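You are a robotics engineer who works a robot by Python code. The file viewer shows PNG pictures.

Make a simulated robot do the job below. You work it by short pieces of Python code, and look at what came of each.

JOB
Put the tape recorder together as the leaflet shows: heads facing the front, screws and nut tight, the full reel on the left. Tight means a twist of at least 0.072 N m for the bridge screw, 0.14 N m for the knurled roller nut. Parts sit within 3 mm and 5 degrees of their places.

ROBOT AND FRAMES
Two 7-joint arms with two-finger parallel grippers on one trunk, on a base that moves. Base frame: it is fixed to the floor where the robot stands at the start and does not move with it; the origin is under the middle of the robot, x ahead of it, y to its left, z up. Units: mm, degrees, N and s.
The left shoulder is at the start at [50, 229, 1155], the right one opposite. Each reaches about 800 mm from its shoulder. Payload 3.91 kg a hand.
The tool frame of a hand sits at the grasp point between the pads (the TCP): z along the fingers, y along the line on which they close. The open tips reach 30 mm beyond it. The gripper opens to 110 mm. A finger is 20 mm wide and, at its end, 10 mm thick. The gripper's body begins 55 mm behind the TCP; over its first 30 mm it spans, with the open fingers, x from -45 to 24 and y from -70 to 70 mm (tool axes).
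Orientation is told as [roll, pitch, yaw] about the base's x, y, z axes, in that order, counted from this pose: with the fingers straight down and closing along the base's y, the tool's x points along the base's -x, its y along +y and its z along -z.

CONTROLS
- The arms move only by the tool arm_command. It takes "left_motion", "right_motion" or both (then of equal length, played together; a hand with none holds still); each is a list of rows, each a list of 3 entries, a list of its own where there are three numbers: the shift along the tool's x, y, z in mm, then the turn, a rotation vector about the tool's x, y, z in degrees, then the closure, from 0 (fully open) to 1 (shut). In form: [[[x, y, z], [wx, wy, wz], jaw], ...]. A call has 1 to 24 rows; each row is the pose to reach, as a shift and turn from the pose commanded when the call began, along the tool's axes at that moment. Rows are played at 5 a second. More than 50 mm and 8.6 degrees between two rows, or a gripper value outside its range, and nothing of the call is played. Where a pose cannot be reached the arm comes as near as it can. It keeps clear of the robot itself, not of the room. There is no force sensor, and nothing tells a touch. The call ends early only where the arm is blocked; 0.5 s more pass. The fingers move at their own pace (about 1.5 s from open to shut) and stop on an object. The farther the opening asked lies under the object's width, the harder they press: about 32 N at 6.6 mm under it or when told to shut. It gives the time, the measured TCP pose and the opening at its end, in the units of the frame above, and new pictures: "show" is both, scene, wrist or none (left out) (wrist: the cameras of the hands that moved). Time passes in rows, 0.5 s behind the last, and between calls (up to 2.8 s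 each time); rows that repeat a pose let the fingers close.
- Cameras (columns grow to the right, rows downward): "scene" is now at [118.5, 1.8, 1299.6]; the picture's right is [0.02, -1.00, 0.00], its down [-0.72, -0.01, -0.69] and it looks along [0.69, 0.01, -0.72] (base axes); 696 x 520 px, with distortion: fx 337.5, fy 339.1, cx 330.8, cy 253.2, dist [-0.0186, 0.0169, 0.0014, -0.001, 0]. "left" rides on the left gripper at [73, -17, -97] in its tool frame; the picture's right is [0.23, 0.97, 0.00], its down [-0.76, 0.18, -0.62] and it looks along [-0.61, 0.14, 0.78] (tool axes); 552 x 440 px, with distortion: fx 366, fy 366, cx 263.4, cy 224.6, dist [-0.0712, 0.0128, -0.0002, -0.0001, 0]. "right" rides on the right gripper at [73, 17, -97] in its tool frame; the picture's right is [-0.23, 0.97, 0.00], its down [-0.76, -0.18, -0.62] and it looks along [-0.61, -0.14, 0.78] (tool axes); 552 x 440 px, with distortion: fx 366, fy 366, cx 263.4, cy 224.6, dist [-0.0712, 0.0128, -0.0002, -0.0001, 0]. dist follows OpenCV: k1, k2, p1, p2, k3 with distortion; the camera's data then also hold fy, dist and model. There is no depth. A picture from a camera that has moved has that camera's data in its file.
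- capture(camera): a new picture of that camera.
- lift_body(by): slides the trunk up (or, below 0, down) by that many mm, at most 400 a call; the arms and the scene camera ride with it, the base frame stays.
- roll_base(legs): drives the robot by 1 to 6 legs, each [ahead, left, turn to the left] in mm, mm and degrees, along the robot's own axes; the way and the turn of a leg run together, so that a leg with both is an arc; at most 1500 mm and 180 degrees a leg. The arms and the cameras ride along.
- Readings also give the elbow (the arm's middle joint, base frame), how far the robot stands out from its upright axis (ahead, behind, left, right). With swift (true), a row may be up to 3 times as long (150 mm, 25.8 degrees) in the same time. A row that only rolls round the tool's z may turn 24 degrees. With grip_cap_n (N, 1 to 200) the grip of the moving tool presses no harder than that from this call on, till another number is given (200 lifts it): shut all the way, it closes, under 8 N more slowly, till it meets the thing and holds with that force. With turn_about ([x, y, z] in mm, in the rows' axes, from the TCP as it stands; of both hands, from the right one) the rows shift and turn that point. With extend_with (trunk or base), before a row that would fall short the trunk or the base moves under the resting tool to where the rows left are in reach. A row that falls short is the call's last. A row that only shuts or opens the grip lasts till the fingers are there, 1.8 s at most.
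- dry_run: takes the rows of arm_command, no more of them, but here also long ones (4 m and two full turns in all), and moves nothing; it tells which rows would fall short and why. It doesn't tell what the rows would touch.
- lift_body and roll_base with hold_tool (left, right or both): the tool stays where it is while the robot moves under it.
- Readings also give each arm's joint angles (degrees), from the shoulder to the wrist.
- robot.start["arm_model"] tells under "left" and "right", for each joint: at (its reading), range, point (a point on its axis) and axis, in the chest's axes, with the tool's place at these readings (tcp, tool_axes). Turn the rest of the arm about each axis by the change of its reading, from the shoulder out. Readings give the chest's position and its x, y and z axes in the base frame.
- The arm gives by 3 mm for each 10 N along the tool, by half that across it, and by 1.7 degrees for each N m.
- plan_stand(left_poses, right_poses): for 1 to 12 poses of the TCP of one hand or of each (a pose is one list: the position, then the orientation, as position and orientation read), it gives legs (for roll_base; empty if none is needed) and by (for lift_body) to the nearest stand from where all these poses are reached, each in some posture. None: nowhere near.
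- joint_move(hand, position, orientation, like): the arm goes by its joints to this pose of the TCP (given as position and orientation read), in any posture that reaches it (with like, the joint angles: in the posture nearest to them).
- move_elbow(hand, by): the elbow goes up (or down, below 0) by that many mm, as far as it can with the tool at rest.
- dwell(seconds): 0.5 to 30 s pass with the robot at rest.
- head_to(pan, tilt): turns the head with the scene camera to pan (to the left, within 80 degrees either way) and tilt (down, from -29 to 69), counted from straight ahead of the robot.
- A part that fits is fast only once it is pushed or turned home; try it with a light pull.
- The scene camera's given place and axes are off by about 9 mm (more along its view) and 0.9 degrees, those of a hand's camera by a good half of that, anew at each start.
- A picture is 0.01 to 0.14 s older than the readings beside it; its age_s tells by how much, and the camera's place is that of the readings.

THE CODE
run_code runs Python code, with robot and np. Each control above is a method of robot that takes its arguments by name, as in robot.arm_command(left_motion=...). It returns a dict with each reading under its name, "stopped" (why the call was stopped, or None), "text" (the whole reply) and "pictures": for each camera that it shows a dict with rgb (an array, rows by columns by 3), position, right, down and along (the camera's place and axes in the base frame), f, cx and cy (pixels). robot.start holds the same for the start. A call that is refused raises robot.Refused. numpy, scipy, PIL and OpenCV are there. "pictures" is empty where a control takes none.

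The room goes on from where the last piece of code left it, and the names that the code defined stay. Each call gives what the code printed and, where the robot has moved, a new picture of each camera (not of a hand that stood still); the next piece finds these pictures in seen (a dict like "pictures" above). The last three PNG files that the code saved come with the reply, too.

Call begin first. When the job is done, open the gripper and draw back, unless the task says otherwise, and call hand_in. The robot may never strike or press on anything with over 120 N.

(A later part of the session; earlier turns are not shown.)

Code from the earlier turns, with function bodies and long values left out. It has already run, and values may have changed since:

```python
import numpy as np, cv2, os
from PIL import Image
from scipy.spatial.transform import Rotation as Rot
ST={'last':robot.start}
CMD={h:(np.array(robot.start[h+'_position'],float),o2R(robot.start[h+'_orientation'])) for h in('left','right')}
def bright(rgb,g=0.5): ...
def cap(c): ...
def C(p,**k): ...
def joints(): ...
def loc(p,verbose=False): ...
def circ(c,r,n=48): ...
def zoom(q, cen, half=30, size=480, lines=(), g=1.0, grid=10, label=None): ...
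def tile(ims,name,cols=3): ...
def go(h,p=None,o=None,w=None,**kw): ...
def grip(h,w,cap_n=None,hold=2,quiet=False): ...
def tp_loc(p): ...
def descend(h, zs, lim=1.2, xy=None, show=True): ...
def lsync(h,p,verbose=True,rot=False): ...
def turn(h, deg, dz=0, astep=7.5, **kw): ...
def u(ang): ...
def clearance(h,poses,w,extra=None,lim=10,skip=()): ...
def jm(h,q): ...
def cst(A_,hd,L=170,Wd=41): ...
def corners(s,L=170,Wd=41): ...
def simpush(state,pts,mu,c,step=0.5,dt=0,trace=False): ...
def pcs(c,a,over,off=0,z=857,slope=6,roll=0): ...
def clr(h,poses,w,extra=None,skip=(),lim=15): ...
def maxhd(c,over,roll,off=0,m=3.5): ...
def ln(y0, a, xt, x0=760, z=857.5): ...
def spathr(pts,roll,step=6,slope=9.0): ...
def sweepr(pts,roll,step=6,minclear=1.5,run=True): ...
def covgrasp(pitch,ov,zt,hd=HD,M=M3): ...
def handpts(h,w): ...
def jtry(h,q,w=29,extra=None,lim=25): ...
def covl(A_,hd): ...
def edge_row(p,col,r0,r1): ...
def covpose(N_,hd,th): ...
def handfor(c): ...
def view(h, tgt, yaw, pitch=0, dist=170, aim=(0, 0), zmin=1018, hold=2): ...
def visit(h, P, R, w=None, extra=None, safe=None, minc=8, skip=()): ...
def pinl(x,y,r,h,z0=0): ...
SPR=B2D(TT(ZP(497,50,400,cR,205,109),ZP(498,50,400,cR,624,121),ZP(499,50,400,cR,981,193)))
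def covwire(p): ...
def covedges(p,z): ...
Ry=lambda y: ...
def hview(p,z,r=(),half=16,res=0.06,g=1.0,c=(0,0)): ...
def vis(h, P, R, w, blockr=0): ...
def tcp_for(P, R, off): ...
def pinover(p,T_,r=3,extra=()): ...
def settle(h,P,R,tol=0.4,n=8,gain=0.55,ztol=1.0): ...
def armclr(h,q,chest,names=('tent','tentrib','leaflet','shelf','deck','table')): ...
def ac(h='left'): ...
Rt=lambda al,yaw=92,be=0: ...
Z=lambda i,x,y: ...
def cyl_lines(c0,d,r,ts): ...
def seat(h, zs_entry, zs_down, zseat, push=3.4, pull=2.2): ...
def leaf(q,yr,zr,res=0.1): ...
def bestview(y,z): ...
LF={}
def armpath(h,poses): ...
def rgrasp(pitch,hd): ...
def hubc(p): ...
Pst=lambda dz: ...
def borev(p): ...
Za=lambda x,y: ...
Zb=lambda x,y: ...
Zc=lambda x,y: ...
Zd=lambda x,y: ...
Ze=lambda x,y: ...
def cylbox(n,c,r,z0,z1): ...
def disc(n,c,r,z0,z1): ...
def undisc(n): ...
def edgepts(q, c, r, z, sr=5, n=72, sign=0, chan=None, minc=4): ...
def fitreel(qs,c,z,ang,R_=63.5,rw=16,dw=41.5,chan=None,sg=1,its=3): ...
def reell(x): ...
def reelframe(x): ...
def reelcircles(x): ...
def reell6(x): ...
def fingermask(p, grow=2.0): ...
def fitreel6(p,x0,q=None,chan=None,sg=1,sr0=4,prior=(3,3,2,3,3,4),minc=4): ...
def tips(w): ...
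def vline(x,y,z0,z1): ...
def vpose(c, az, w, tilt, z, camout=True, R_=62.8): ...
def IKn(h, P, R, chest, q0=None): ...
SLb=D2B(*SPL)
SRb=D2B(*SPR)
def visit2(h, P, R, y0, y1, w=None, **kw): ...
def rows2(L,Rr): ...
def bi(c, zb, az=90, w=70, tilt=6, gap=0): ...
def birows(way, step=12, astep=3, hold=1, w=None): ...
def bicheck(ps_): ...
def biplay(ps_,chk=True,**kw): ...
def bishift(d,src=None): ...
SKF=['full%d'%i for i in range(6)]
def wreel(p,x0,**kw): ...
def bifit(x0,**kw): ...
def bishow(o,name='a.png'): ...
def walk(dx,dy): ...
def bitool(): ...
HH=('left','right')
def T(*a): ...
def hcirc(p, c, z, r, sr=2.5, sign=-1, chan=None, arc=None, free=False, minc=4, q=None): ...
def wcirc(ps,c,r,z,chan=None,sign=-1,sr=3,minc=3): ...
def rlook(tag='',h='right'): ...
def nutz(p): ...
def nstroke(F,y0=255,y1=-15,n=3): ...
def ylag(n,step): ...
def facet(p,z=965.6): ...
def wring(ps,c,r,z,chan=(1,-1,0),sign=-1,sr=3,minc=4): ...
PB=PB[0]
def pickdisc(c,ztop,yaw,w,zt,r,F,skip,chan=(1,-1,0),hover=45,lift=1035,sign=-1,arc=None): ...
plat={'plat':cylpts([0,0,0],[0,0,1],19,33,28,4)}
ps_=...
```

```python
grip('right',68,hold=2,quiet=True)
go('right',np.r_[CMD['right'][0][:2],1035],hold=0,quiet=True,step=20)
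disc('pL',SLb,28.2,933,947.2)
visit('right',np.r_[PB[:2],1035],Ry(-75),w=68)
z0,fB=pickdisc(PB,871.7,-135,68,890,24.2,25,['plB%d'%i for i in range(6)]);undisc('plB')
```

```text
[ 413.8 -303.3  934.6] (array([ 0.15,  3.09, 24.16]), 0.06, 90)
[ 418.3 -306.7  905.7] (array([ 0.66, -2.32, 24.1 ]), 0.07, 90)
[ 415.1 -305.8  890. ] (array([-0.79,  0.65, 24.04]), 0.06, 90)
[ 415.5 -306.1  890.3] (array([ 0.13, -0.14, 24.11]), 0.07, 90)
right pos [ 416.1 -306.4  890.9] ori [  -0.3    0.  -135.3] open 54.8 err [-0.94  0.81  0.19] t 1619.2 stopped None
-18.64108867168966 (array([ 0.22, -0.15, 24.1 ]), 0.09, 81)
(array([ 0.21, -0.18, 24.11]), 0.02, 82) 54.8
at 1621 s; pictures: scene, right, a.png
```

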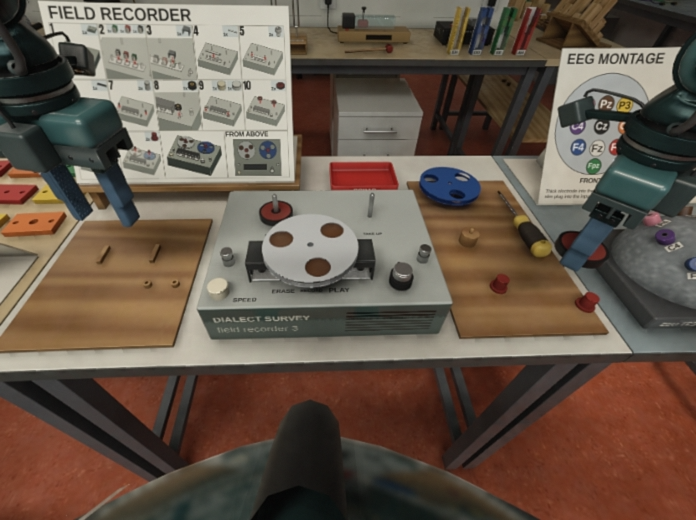

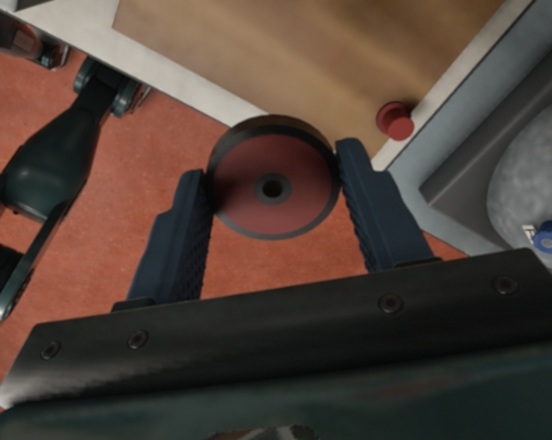

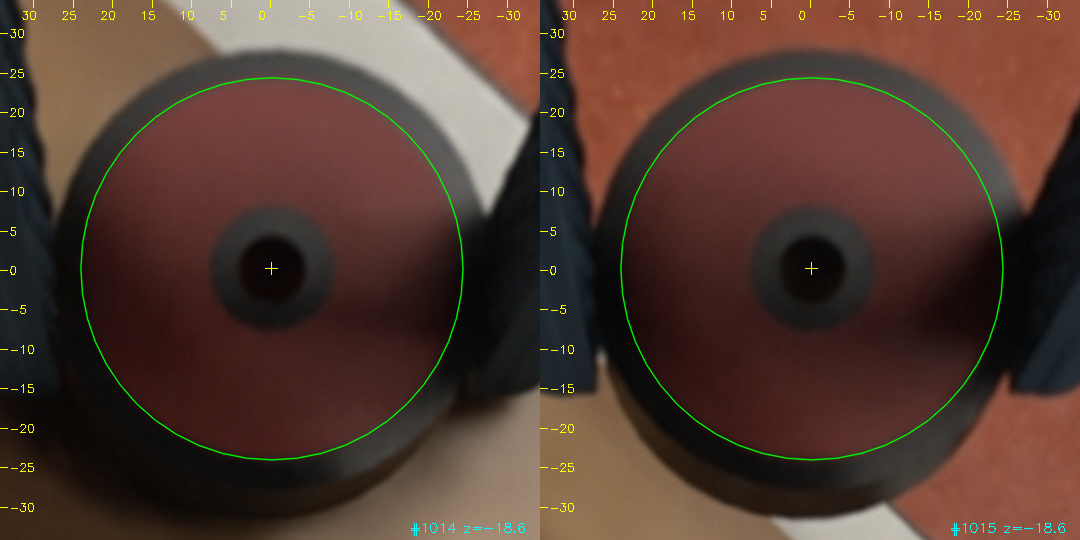

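```python
k=visit('right',SRb+[0,0,100],Ry(-20),extra=plat,safe=1035);lsync('right',k);k0=k
Pt=tcp_for(SRb,Ry(-20),[0.3,-0.2])
go('right',np.r_[Pt[:2],1016],Ry(-20),hold=1,quiet=True,step=20);k=settle('right',np.r_[Pt[:2],1016],Ry(-20),tol=0.45)
ps_=seat('right',[1013,1011,1009,1007],[1003,996,988,980,973,969,967,965.5,964,962.5,961,960,959],965.5,push=5,pull=2.4)
k=ps_[-1]
tile([pinover(k0,SPR,3.5),zoom(loc(k),SRb-[0,0,25],half=100,size=600,g=0.8,lines=[circ(SRb,3.5),circ(np.r_[SRb[:2],937],28),circ(np.r_[SRb[:2],947],28)])],'a.png')
```

```text
loc tool [ 569.12  -65.75 1078.41] [  0.02  -0.16 -20.02] words 3 err [-0.93  1.7  -0.77] [-0.03 -0.15 -0.02]
settle 1 err [ 0.12 -0.32  0.18] words 3
 z cmd 1013.0 at [ 570.72  -67.1  1014.32] err [0.89 0.07 1.32] ori [  0.08  -0.07 -20.17] w 3 open 54.8
 z cmd 1011.0 at [ 570.9   -67.55 1011.2 ] err [ 1.06 -0.38  0.2 ] ori [  0.07  -0.04 -20.21] w 3 open 54.8
 z cmd 1009.0 at [ 570.86  -67.35 1010.52] err [ 1.02 -0.18  1.52] ori [  0.1   -0.03 -20.24] w 3 open 54.8
 z cmd 1007.0 at [ 570.29  -67.07 1008.16] err [0.46 0.1  1.16] ori [  0.07   0.05 -20.16] w 3 open 54.8
 z cmd 1003.0 at [ 570.17  -67.24 1003.44] err [ 0.34 -0.07  0.44] ori [  0.09  -0.05 -20.3 ] w 3 open 54.8
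 z cmd 996.0 at [570.3  -67.28 998.12] err [ 0.46 -0.11  2.12] ori [  0.07   0.07 -20.2 ] w 3 open 54.8
 z cmd 988.0 at [569.91 -67.79 989.42] err [ 0.08 -0.62  1.42] ori [  0.29  -0.05 -20.16] w 3 open 54.8
 z cmd 980.0 at [570.09 -67.51 981.1 ] err [ 0.25 -0.35  1.1 ] ori [  0.12   0.08 -20.1 ] w 3 open 54.8
 z cmd 973.0 at [570.15 -67.54 974.86] err [ 0.31 -0.38  1.86] ori [  0.11   0.02 -20.09] w 3 open 54.8
 z cmd 969.0 at [570.34 -67.19 971.17] err [ 0.5  -0.02  2.17] ori [  0.03   0.02 -20.12] w 3 open 54.8
 z cmd 967.0 at [570.43 -67.13 968.17] err [0.59 0.04 1.17] ori [ -0.02   0.08 -20.12] w 3 open 54.8
 z cmd 965.5 at [570.3  -67.07 967.7 ] err [0.47 0.09 2.2 ] ori [  0.04  -0.02 -20.12] w 3 open 54.8
 z cmd 964.0 at [570.34 -67.12 965.76] err [0.5  0.05 1.76] ori [  0.06  -0.02 -20.14] w 3 open 54.8
 z cmd 962.5 at [570.27 -67.14 965.83] err [0.44 0.03 3.33] ori [  0.05  -0.11 -20.23] w 3 open 54.8
 z cmd 961.0 at [570.32 -67.11 965.78] err [0.48 0.06 4.78] ori [ -0.03  -0.07 -20.22] w 3 open 54.8
 z cmd 960.0 at [570.31 -67.05 965.8 ] err [0.48 0.11 5.8 ] ori [ -0.05  -0.07 -20.17] w 3 open 54.8
 held up
stops at 965.8 expected 965.5
 z cmd 966.8 at [570.39 -67.15 967.48] err [0.56 0.02 0.68] ori [  0.02   0.05 -20.11] w 3 open 54.8
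 z cmd 968.2 at [570.24 -67.24 969.08] err [ 0.4  -0.07  0.88] ori [  0.16  -0.11 -20.2 ] w 3 open 54.8
 z cmd 965.8 at [570.23 -67.27 966.97] err [ 0.4  -0.11  1.17] ori [  0.11  -0.14 -20.17] w 3 open 54.8
at 1638 s; pictures: scene, right, a.png
```

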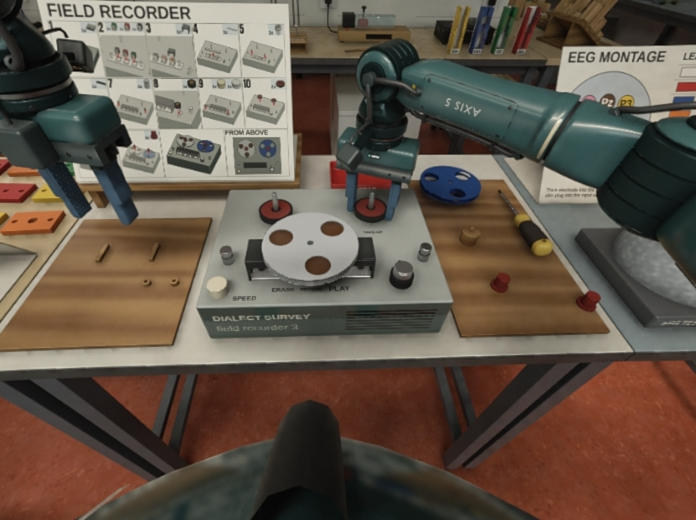

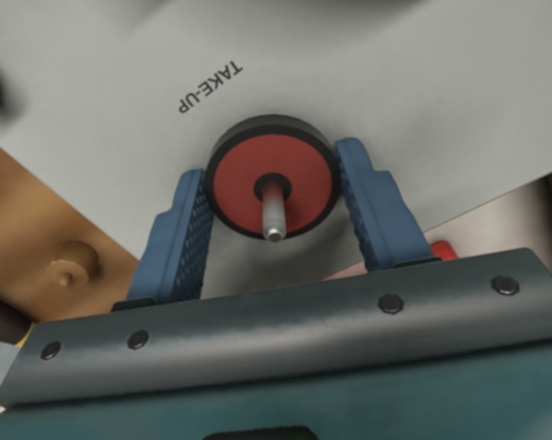

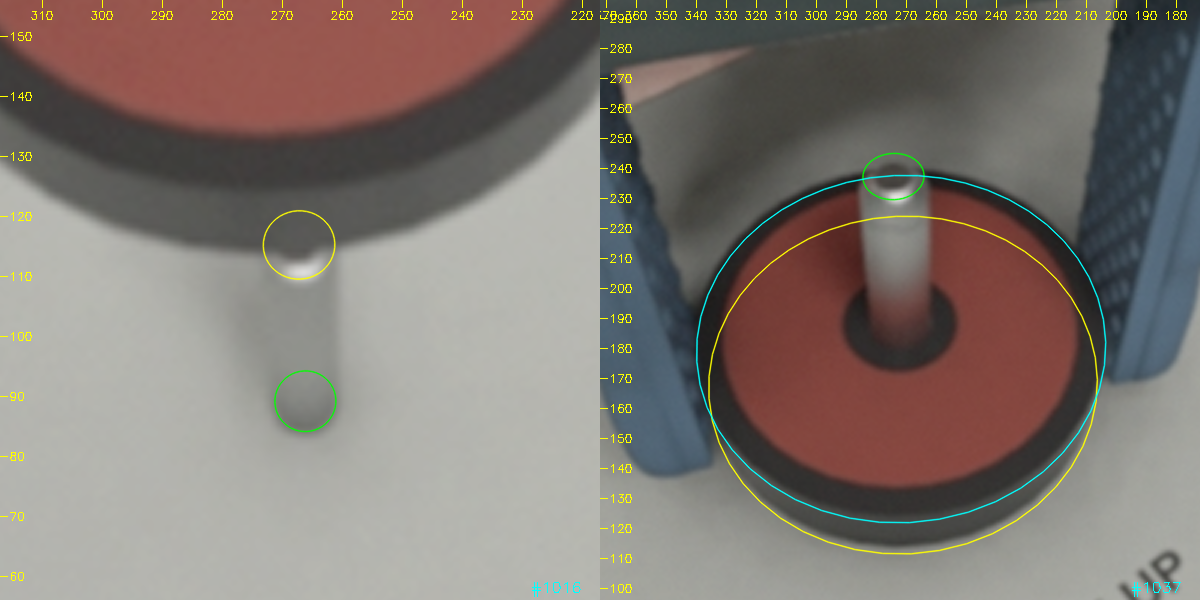

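```python
go('right',np.r_[CMD['right'][0][:2],964.2],hold=1,quiet=True,chk=False)
grip('right',68,hold=2,quiet=True)
go('right',np.r_[CMD['right'][0][:2],1040],hold=0,quiet=True,step=20);disc('pR',SRb,28.2,933,947.2)
RC=np.array([447.6,27.3,983.7])
G=bi(RC,971.5+3,az=92,w=72,gap=10);Up=bishift([0,0,55],G)
visit2('right',Up['right'][0]+[0,-90,10],Up['right'][1],-20,-268,w=84,quiet=True)
visit2('left',Up['left'][0]+[0,60,10],Up['left'][1],170,272,w=84,quiet=True)
biplay(birows([Up],step=20,hold=2,w=84),grip_cap_n=200);joints()
x0=np.r_[RC,0,0,75.2];o=bifit(x0);bishow(o);m=bitool()
Pl=bi(SLb,947+3,az=92,w=62)
print(bicheck(birows([bishift([0,0,-45]),bishift([0,0,50],Pl),Pl],step=40)))
ch=np.array(ST['last']['chest position'])
for h in HH: print(h,np.round(IKn(h,*Pl[h],ch)[0]));clearance(h,[(*Pl[h],0)],88,lim=25,skip=SKF)
```

```text
left [114.4, 31.8, -104.4, 101.8, -67.9, 79.6, 158.0] elbow [310.2, 386.4, 1259.0]
right [101.7, 26.9, -88.5, 97.9, -76.8, 89.7, 159.9] elbow [336.7, -339.2, 1208.3]
chest [8.9, 9.7, 1149.5]
left reel [447.31  27.31 984.51  -0.12  -0.1   75.29] 0.1 212 | reel-TCP [  1.03 -72.65 -64.41] open 83.9 lag [ 1.2 -0.5  0.6]
right reel [447.96  26.95 984.41   0.21   0.13  75.31] 0.1 156 | reel-TCP [ -2.51  72.05 -65.32] open 83.9 lag [0.3 0.8 1.4]
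  left loc [ 446.3   99.7 1048.5] deck [  2.4  72.8 115.5] lag [ 1.2 -0.8  0.1] words 6
  right loc [ 450.   -45.3 1049.9] deck [  1.2 -72.3 116.9] lag [-0.1  0.6  1.6] words 4
  mid [ 448.2   27.2 1049.2] deck [  1.8   0.3 116.2]
(True, 'every row is in reach')
left [ 94.  30. -95.  76. -82.  84. 137.]
clearance (mm, step of 1): [(('finger', 'deck'), (5.0, 0))]
right [ 93.   4. -95.  57. -81.  83. 140.]
clearance (mm, step of 1): [(('finger', 'deck'), (5.0, 0))]
at 1654 s; pictures: scene, right, left, a.png
```

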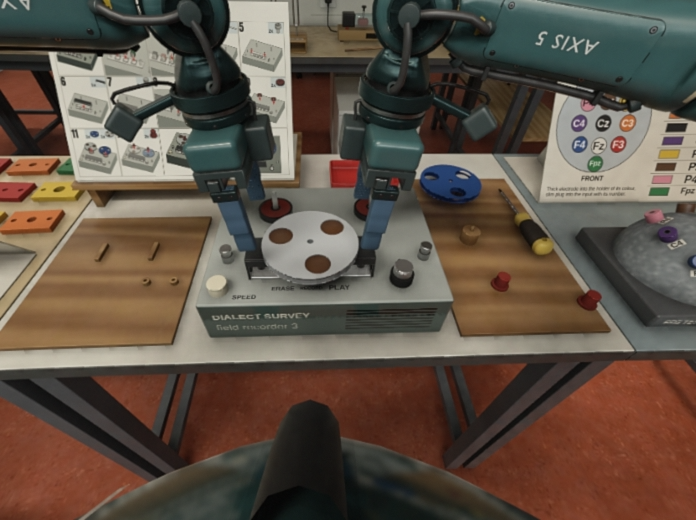

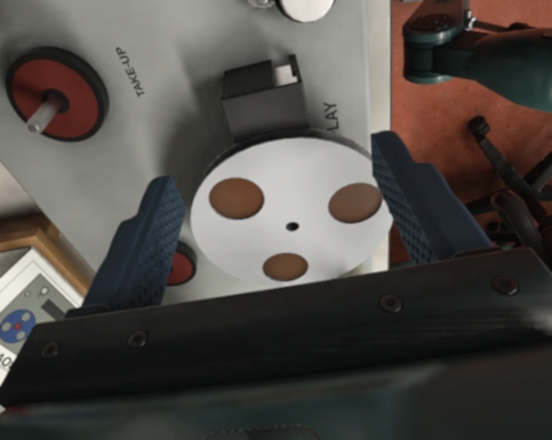

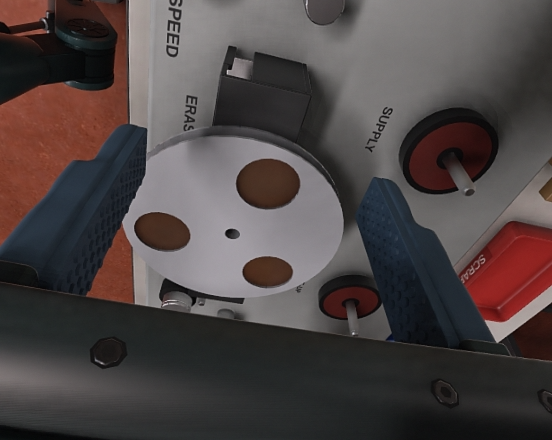

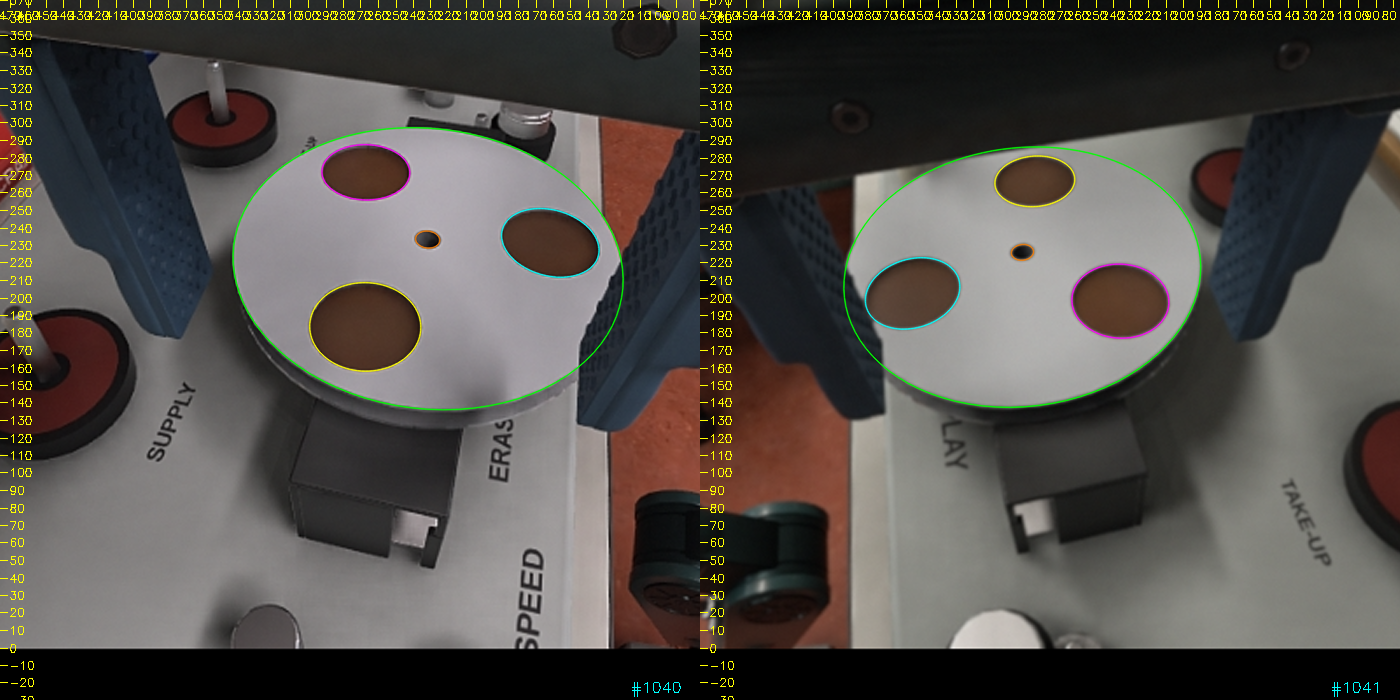

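```python
def bisettle(G0,n=4,tol=0.7,gain=0.6):
    for i in range(n):
        e={h:tp_loc(cap(h))[0]-G0[h][0] for h in HH}
        if max(np.linalg.norm(e[h]) for h in HH)<tol: break
        for h in HH: CMD[h]=(G0[h][0]+e[h]*gain,CMD[h][1])
        biplay(birows([G0],hold=1),chk=False)
    else: e={h:tp_loc(cap(h))[0]-G0[h][0] for h in HH}
    print('bisettle',i,{h:np.round(e[h],1) for h in HH})
G0=bi(RC,974.9,az=92,w=72);G3=bi(RC,974.9,az=92,w=72,gap=3)
biplay(birows([bishift([0,0,25],G3),G3],step=8,hold=2));m=bitool()
biplay(birows([G0],step=2,hold=1));bisettle(G0)
biplay(birows([bishift([0,0,0])],w=72,hold=4),chk=False);o=bifit(x0)
biplay(birows([bishift([0,0,0])],w=61,hold=5),chk=False);o=bifit(x0);m=bitool();bishow(o)
```

```text
left loc [445.7  92.7 993.6] deck [ 1.7 65.8 60.6] lag [ 0.5 -0.8 -0.1] words 5
  right loc [449.5 -39.1 995.6] deck [  0.9 -66.   62.6] lag [-0.4 -0.2  1.8] words 3
  mid [447.6  26.8 994.6] deck [ 1.3 -0.1 61.6]
bisettle 2 {'left': array([ 0.4,  0.2, -0.1]), 'right': array([-0.1,  0.3, -0. ])}
left reel [447.8   27.55 985.28  -1.42  -0.83  74.57] 0.16 72 | reel-TCP [  1.2  -63.26  -8.84] open 72.1 lag [1.2 0.3 0.4]
right reel [447.73  27.25 984.28  -0.19   0.2   74.97] 0.02 60 | reel-TCP [-2.35 62.39 -9.66] open 72.0 lag [0.3 0.8 0.2]
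left reel [446.02  28.86 985.11  -0.94   0.39  72.3 ] 0.11 62 | reel-TCP [  0.44 -64.3   -8.5 ] open 62.5 lag [ 0.2  2.6 -0.1]
right reel [448.05  27.6  984.72  -0.23   0.33  75.16] 0.03 44 | reel-TCP [-2.1  64.45 -9.48] open 62.0 lag [ 0.3 -0.9  0.5]
  left loc [445.8  92.7 993.5] deck [ 1.7 65.8 60.5] lag [ 0.4  2.2 -0.2] words 5
  right loc [450.  -37.7 994. ] deck [  1.5 -64.6  61. ] lag [ 0.2 -1.8  0.3] words 3
  mid [447.9  27.5 993.8] deck [ 1.6  0.6 60.8]
at 1661 s; pictures: scene, right, left, a.png
```

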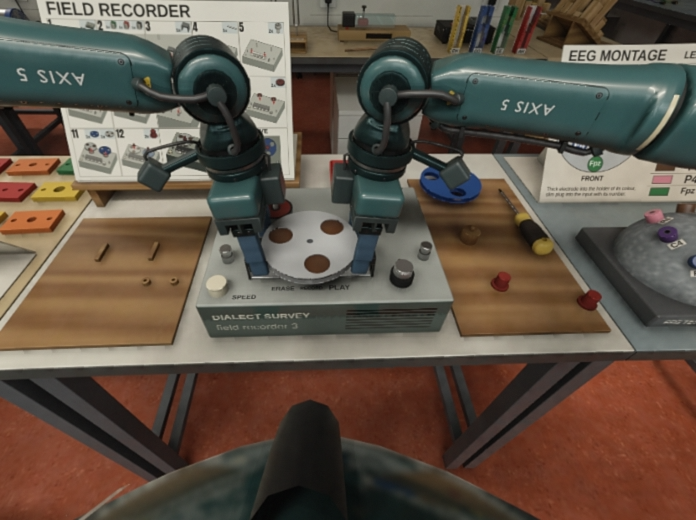

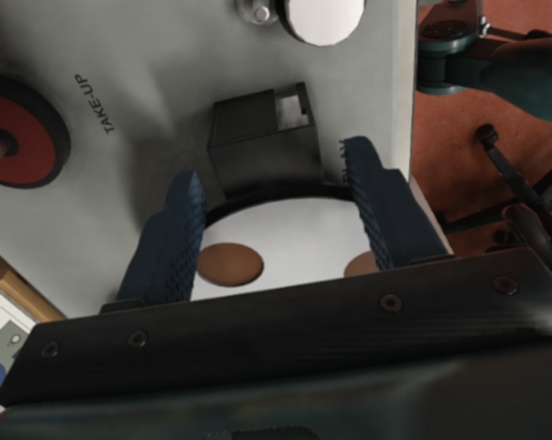

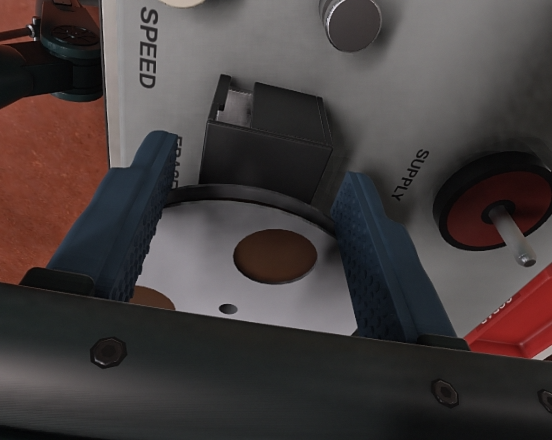

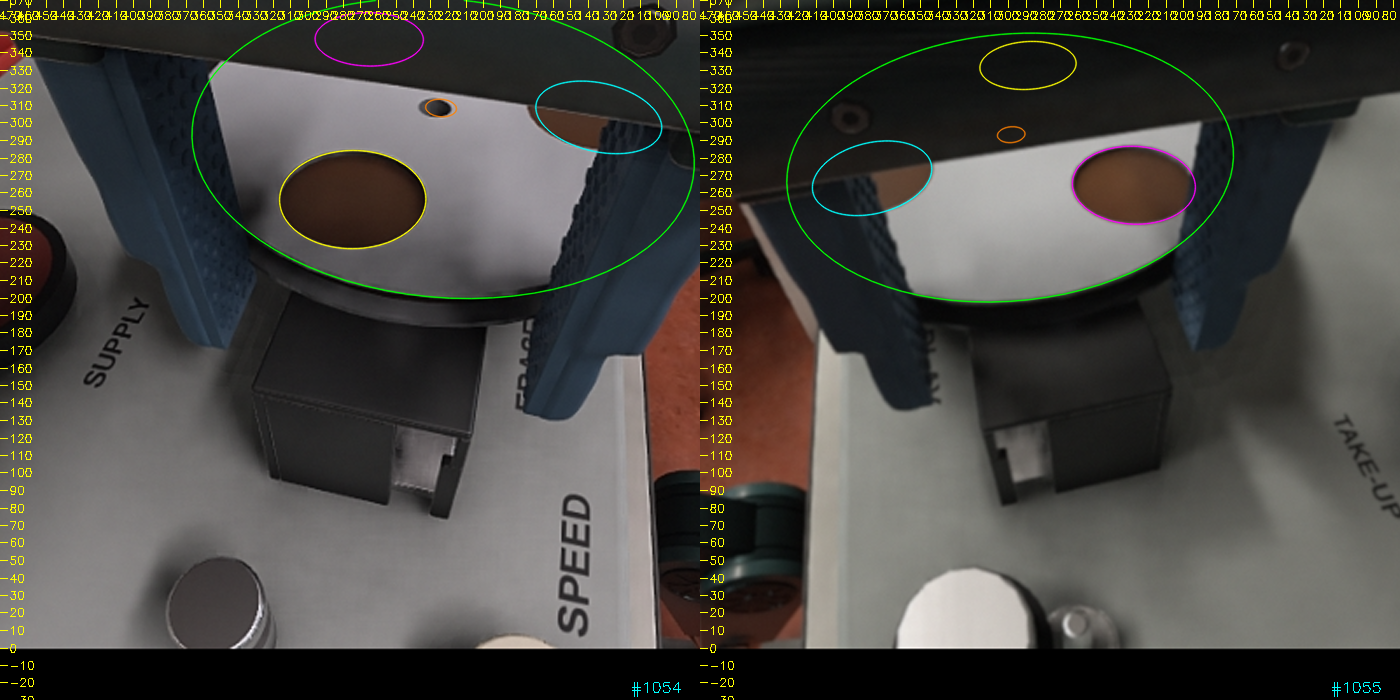

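```python
def birot(deg,src=None):
    src=src or CMD;c=(src['left'][0]+src['right'][0])/2;Rz=Rot.from_euler('z',deg,degrees=True).as_matrix()
    return {h:(c+Rz@(src[h][0]-c),Rz@src[h][1]) for h in HH}
Tq={h:(CMD[h][0]+(-1.2 if h=='left' else 1.2)*u(92),CMD[h][1]) for h in HH}
biplay(birows([Tq,bishift([0,0,5],Tq)],step=2,hold=2));x0[2]+=5;o=bifit(x0)
if abs(o['right'][2][2]+9.4)<1.5:
    undisc('full')
    biplay(birows([bishift([0,0,22])],step=6,hold=1));m=bitool()
    tg=bishift(np.r_[SLb[:2]-m[:2],0],birot(-9))
    ps_=birows([tg],step=7,astep=1,hold=2);print([clr(h,ps_[h],62) for h in HH]);biplay(ps_)
    m=bitool();x0=np.r_[m[:2],m[2]-9.2,0,0,66];o=bifit(x0);bishow(o);joints()
```

```text
left reel [446.19  28.47 989.36  -0.28   0.22  72.53] 0.11 62 | reel-TCP [  0.54 -63.93  -8.78] open 62.5 lag [ 0.2  3.1 -0.6]
right reel [448.15  25.83 988.06   0.05   0.15  74.99] 0.0 44 | reel-TCP [-2.04 64.28 -9.22] open 62.0 lag [ 0.4 -3.7 -1.5]
  left loc [ 444.9   92.5 1019.7] deck [ 0.8 65.7 86.7] lag [-0.5  3.2 -1. ] words 5
  right loc [ 449.3  -37.9 1020.7] deck [  0.7 -64.9  87.7] lag [-0.5 -3.2 -0.1] words 3
  mid [ 447.1   27.3 1020.2] deck [ 0.8  0.4 87.2]
[(15, None), (15, None)]
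  left loc [ 574.4  153.6 1021.6] deck [132.3 122.3  88.6] lag [1.6 3.  0.8] words 0
  right loc [ 558.6   23.9 1020.3] deck [112.1  -6.8  87.3] lag [ 1.  -3.5 -0.5] words 0
  mid [ 566.5   88.8 1020.9] deck [122.2  57.8  87.9]
left reel [ 564.67   89.88 1012.67   -0.09    0.36   63.76] 0.11 61 | reel-TCP [ -9.7  -63.74  -8.89] open 61.2 lag [1.6 3.  0.8]
right reel [ 565.91   87.66 1011.99    1.64    0.91   67.98] 0.15 43 | reel-TCP [ 7.33 63.73 -8.29] open 61.2 lag [ 1.  -3.5 -0.5]
left [104.5, 25.4, -104.2, 68.3, -70.1, 84.7, 123.5] elbow [337.3, 353.8, 1215.9]
right [97.6, 5.1, -91.1, 59.5, -80.7, 88.6, 151.8] elbow [366.1, -224.4, 1189.0]
chest [8.9, 9.6, 1149.5]
at 1668 s; pictures: scene, right, left, a.png
```

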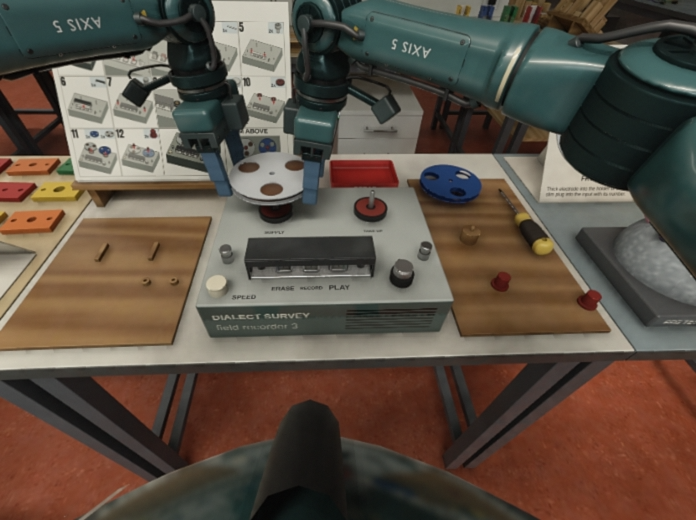

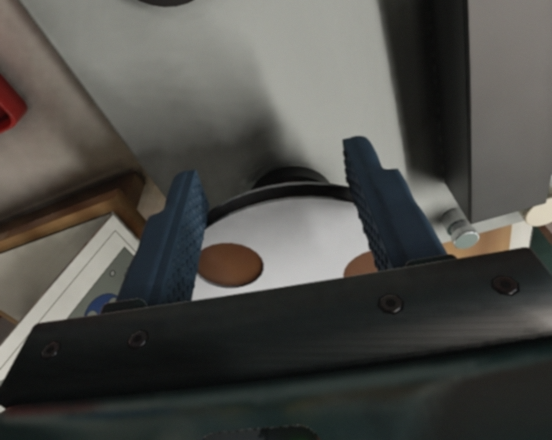

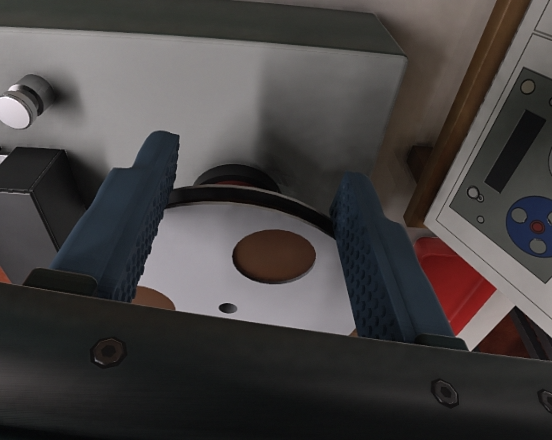

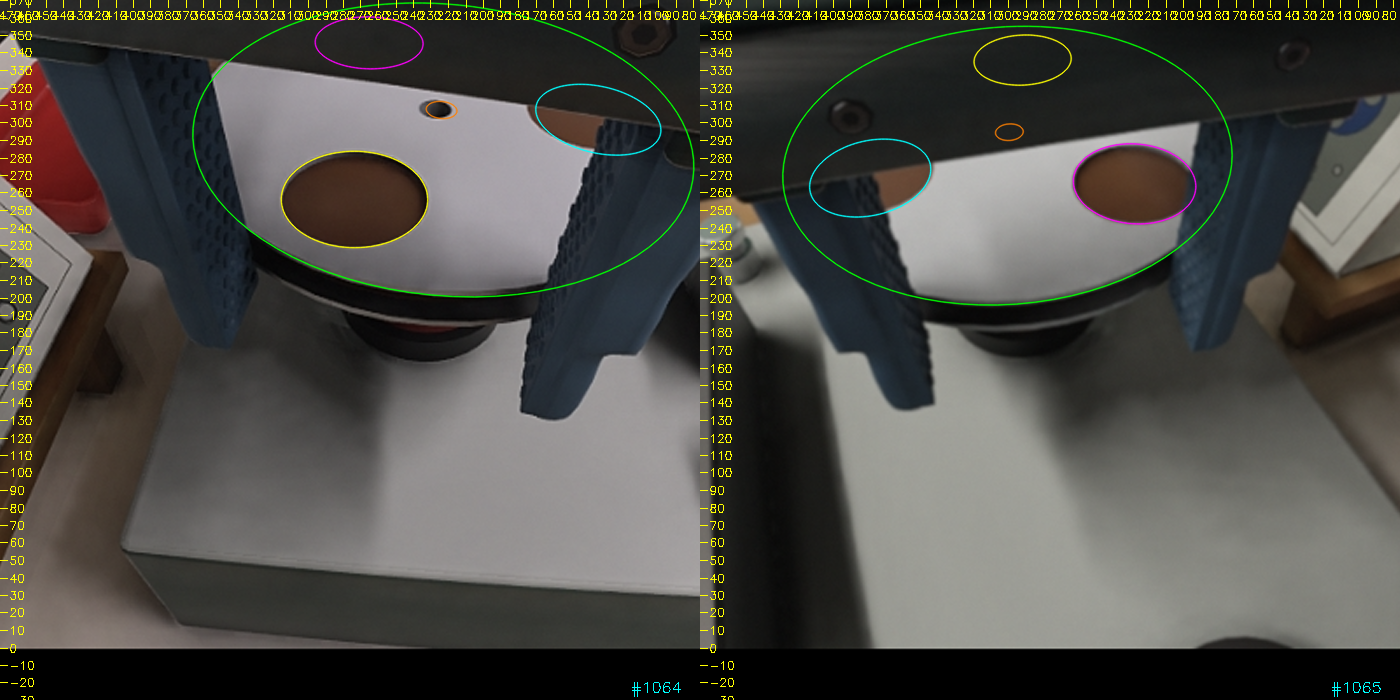

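```python
def bimid(tag='',show=True):
    ps={h:cap(h) for h in HH};a={h:tp_loc(ps[h])[0] for h in HH};m=(a['left']+a['right'])/2;c=(CMD['left'][0]+CMD['right'][0])/2
    if show: print(tag,'mid',np.round(m,2),'lag',np.round(m-c,2),'dz L-R %.1f'%(a['left'][2]-a['right'][2]),'span %.1f'%np.linalg.norm(a['left']-a['right']),'words',[ps[h]['nw'] for h in HH],'open',[ps[h]['open'] for h in HH])
    return m,m-c,ps
def cmid(): return (CMD['left'][0]+CMD['right'][0])/2
lags=[m-cmid()]
for z in (1014,1010,1007,1004):
    lg=np.mean(lags[-3:],0);biplay(birows([bishift(np.r_[SLb[:2],z]-lg*[1,1,0]-cmid())],step=4,hold=2),chk=False);m,l,ps=bimid(z);lags.append(l)
def reelshow(ps,S,name='a.png'):
    tile([zoom(loc(ps[h]),[260,220],half=130,size=700,g=0.8,lines=[circ(np.r_[S[:2],937.3],28),circ(np.r_[S[:2],947],28),circ(S,3.5)]) for h in HH],name,2)
reelshow(ps,SLb)
```

```text
1014 mid [ 565.09   89.17 1013.13] lag [ 1.68  0.   -0.87] dz L-R -1.0 span 130.1 words [0, 0] open [61.3, 61.2]
1010 mid [ 565.     88.88 1009.47] lag [ 1.79 -0.18 -0.53] dz L-R 0.1 span 130.6 words [0, 0] open [61.3, 61.2]
1007 mid [ 563.21   89.5  1006.7 ] lag [ 0.1   0.41 -0.3 ] dz L-R 0.5 span 131.1 words [0, 0] open [61.3, 61.2]
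1004 mid [ 564.24   89.1  1003.93] lag [ 0.74  0.21 -0.07] dz L-R 0.6 span 130.7 words [0, 0] open [61.3, 61.2]
at 1671 s; pictures: scene, right, left, a.png
```

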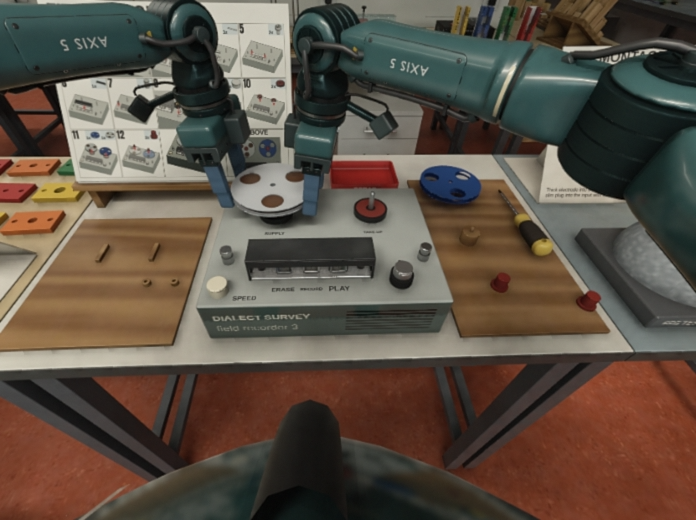

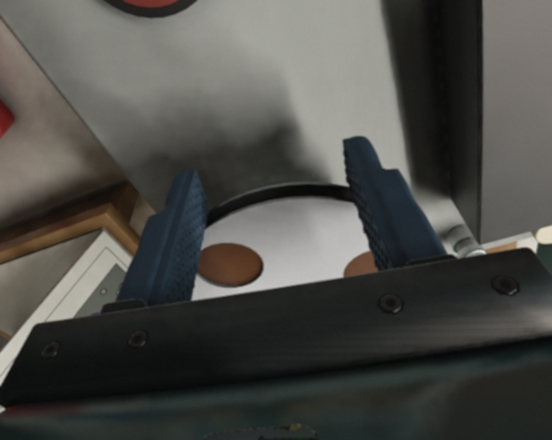

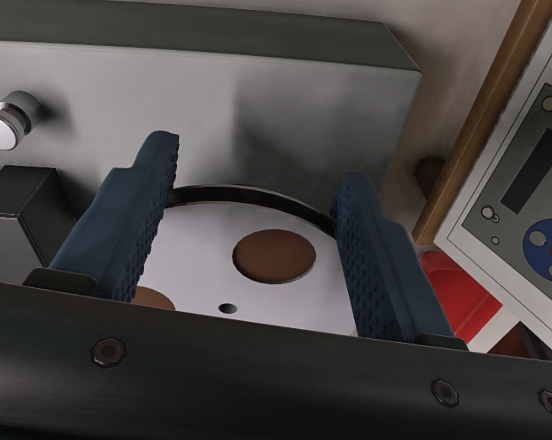

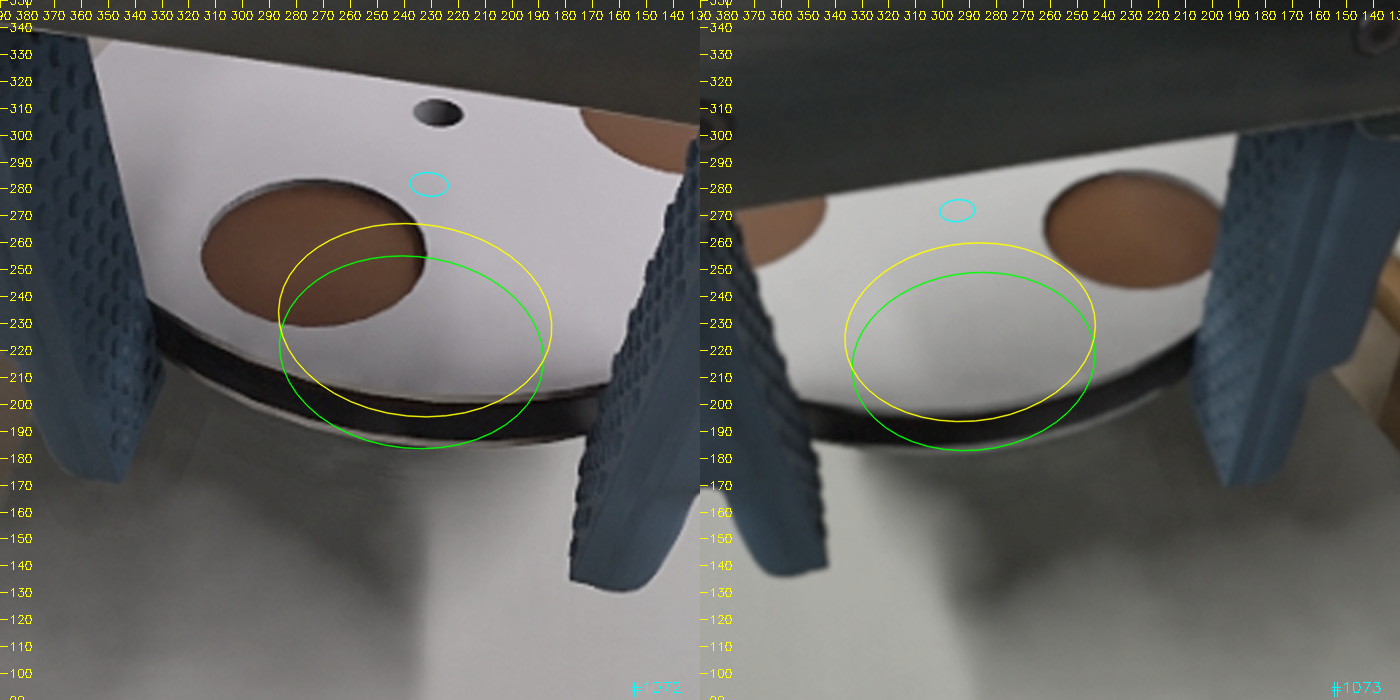

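```python
def bidown(zs,S,lim=1.4,lg=None):
    out=[]
    for z in zs:
        xy=cmid()[:2] if lg is None else S[:2]-lg[:2]
        biplay(birows([bishift(np.r_[xy,z]-cmid())],step=3,hold=1),chk=False);m,l,ps=bimid(z);out.append(ps)
        if l[2]>lim: print('held up');return out,False
    return out,True
out,ok=bidown([1001.5,1000,998.5,997,995,992,988],SLb,lim=1.0,lg=np.array([0.9,0.15,0]))
tile([zoom(C(ps['left']),[228,300],half=30,size=300) for ps in out],'a.png',4)
```

```text
1001.5 mid [ 564.19   89.03 1001.89] lag [0.4  0.22 0.39] dz L-R 0.4 span 130.5 words [0, 0] open [61.3, 61.2]
1000 mid [564.5   90.25 999.18] lag [ 0.7   1.44 -0.82] dz L-R -0.3 span 129.8 words [0, 0] open [61.3, 61.2]
998.5 mid [564.2   89.67 998.36] lag [ 0.41  0.86 -0.14] dz L-R 1.2 span 129.7 words [0, 0] open [61.3, 61.2]
997 mid [564.61  90.17 996.5 ] lag [ 0.81  1.36 -0.5 ] dz L-R -0.2 span 131.2 words [0, 0] open [61.5, 61.2]
995 mid [564.29  89.63 994.62] lag [ 0.5   0.81 -0.38] dz L-R 0.8 span 130.7 words [0, 0] open [61.5, 61.3]
992 mid [564.54  89.46 991.09] lag [ 0.75  0.65 -0.91] dz L-R 1.4 span 130.7 words [0, 0] open [61.4, 61.3]
988 mid [564.17  88.72 987.81] lag [ 0.37 -0.1  -0.19] dz L-R 2.1 span 130.5 words [0, 0] open [61.4, 61.3]
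at 1675 s; pictures: scene, right, left, a.png
```

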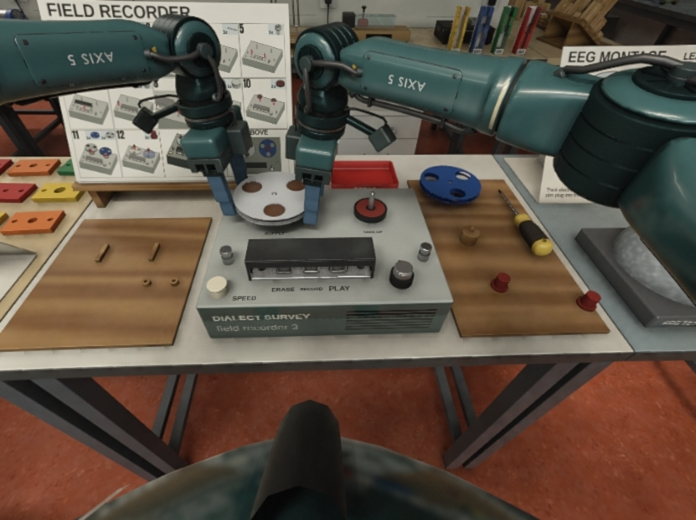

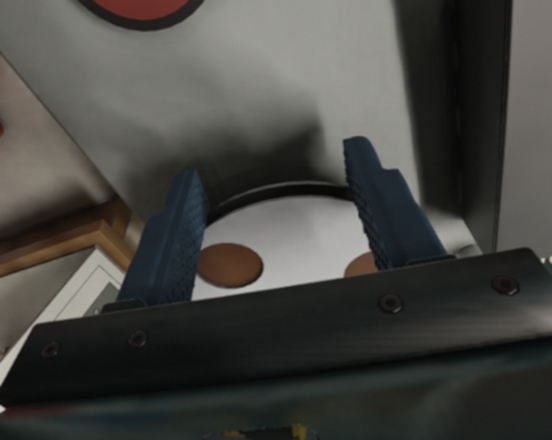

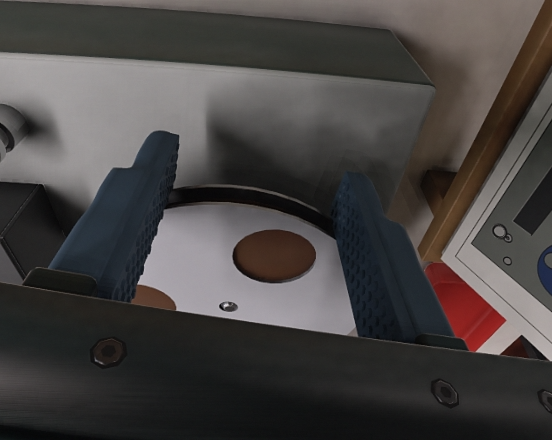

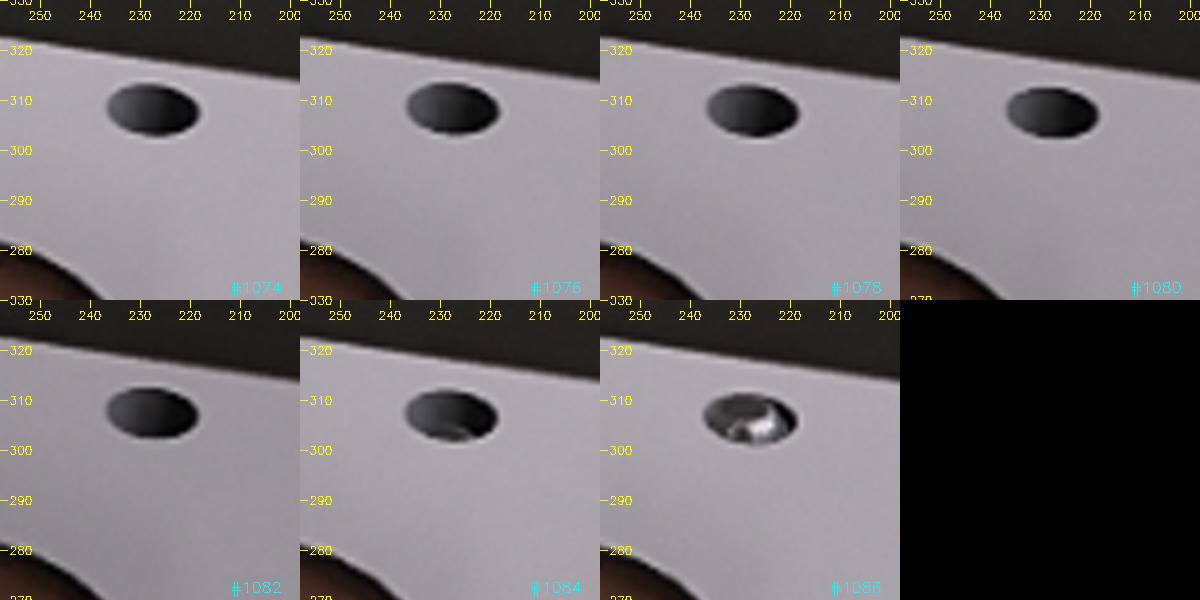

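```python
out,ok=bidown([983,978,973,970.5,969,968,967,966,965,964],SLb,lim=1.7)
zs=np.mean([tp_loc(out[-1][h])[0][2] for h in HH]);print('stop',zs)
out2,ok=bidown([zs,zs+1,zs+2,zs+3,zs-0.6],SLb,lim=99)
tile([zoom(C(ps['left']),[228,300],half=40,size=300) for ps in out[-3:]+out2],'a.png',4)
```

```text
983 mid [564.1   89.51 982.57] lag [ 0.31  0.7  -0.43] dz L-R 1.9 span 130.9 words [0, 0] open [61.3, 61.3]
978 mid [563.86  89.15 977.5 ] lag [ 0.06  0.33 -0.5 ] dz L-R 0.5 span 130.3 words [0, 0] open [61.3, 61.3]
973 mid [564.44  89.27 972.48] lag [ 0.64  0.45 -0.52] dz L-R 1.3 span 130.7 words [0, 0] open [61.3, 61.3]
970.5 mid [564.86  89.85 969.91] lag [ 1.06  1.03 -0.59] dz L-R 0.3 span 131.5 words [0, 0] open [61.3, 61.3]
969 mid [564.79  89.38 968.66] lag [ 0.99  0.57 -0.34] dz L-R 0.4 span 129.9 words [0, 0] open [61.5, 61.3]
968 mid [564.66  89.46 968.25] lag [0.87 0.64 0.25] dz L-R 0.5 span 130.5 words [0, 0] open [61.5, 61.3]
967 mid [564.72  89.37 968.52] lag [0.93 0.56 1.52] dz L-R -0.2 span 130.6 words [0, 0] open [61.5, 61.3]
966 mid [564.29  89.16 967.74] lag [0.49 0.34 1.74] dz L-R 0.2 span 130.2 words [0, 0] open [61.7, 61.3]
held up
stop 967.7355778002933
967.7355778002933 mid [564.29  89.11 967.73] lag [ 0.49  0.3  -0.01] dz L-R 0.1 span 130.2 words [0, 0] open [61.7, 61.3]
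968.7355778002933 mid [564.46  89.39 968.15] lag [ 0.67  0.58 -0.58] dz L-R 0.4 span 129.9 words [0, 0] open [61.7, 61.3]
969.7355778002933 mid [565.25  88.74 968.73] lag [ 1.45 -0.07 -1.01] dz L-R -1.2 span 129.2 words [0, 0] open [61.7, 61.3]
970.7355778002933 mid [564.38  89.41 970.51] lag [ 0.58  0.6  -0.23] dz L-R 0.7 span 131.2 words [0, 0] open [61.7, 61.3]
967.1355778002933 mid [564.99  89.68 968.19] lag [1.2  0.87 1.06] dz L-R 0.4 span 130.4 words [0, 0] open [61.7, 61.3]
at 1683 s; pictures: scene, right, left, a.png
```

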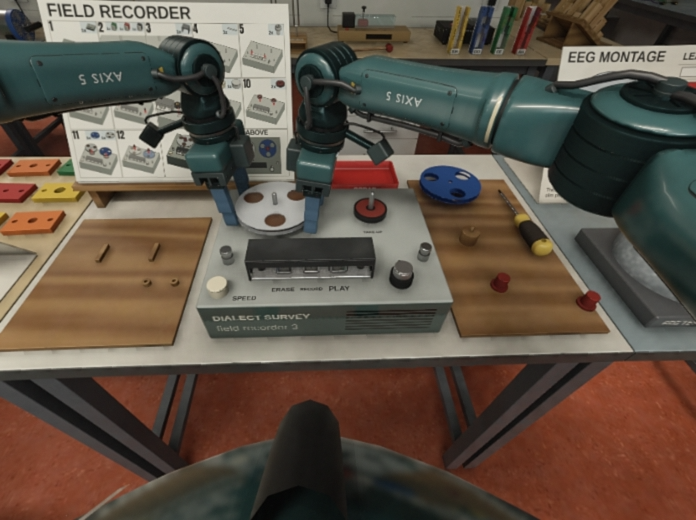

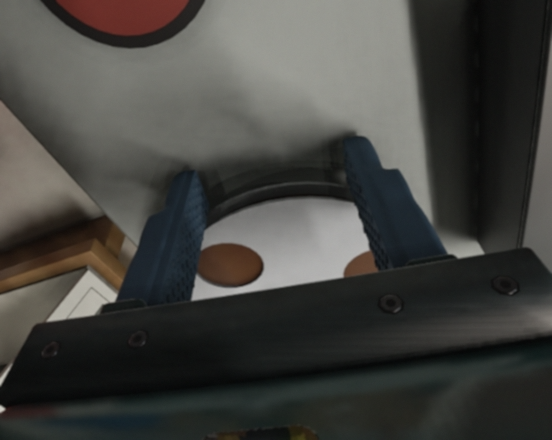

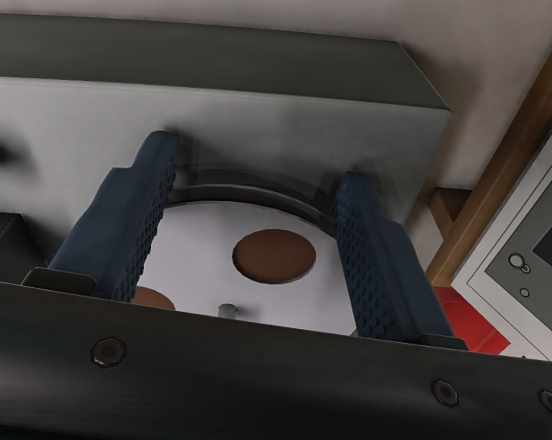

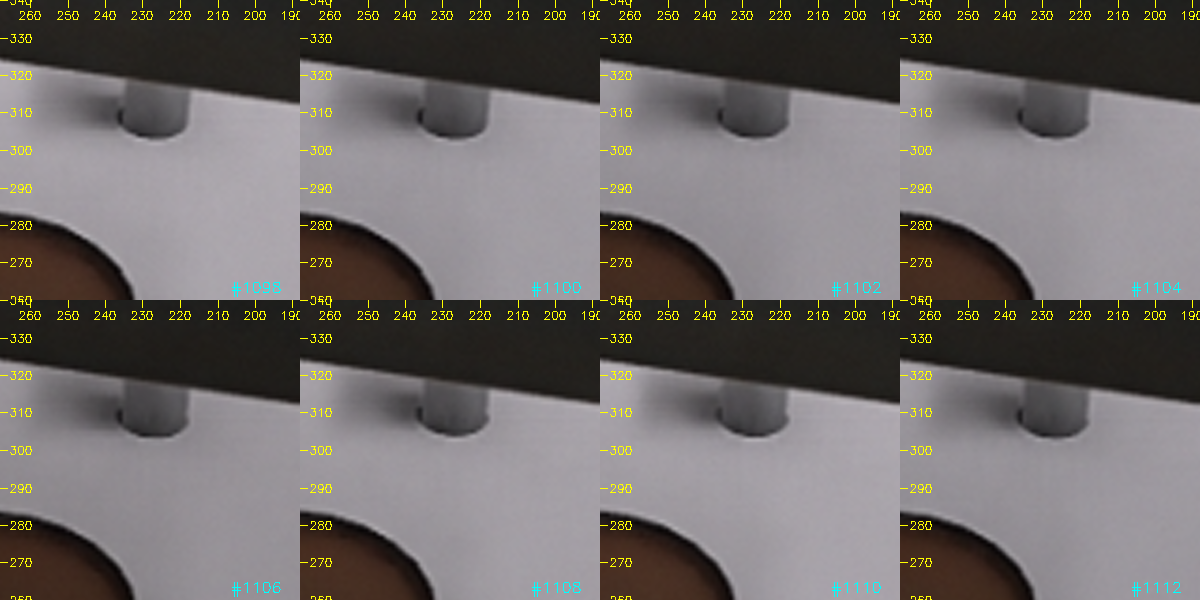

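```python
To={h:(CMD[h][0]+(8 if h=='left' else -8)*u(83),CMD[h][1]) for h in HH}
biplay(birows([To],step=2,hold=1),chk=False)
biplay(birows([bishift([0,0,62])],step=12,hold=3,w=88));x0=np.r_[SLb[:2],959,0,0,66];o=bifit(x0);bishow(o)
disc('full',SLb,63.6,947,959.5)
```

```text
left reel [563.87  88.23 958.64  -0.04  -0.    66.74] 0.1 220 | reel-TCP [ -7.96 -70.6  -71.01] open 88.0 lag [-0.5  0.5  0.5]
right reel [565.15  89.65 957.06   0.21   0.01  66.74] 0.11 199 | reel-TCP [  9.14  70.27 -71.96] open 87.9 lag [ 0.7  0.1 -0.1]
at 1687 s; pictures: scene, right, left, a.png
```

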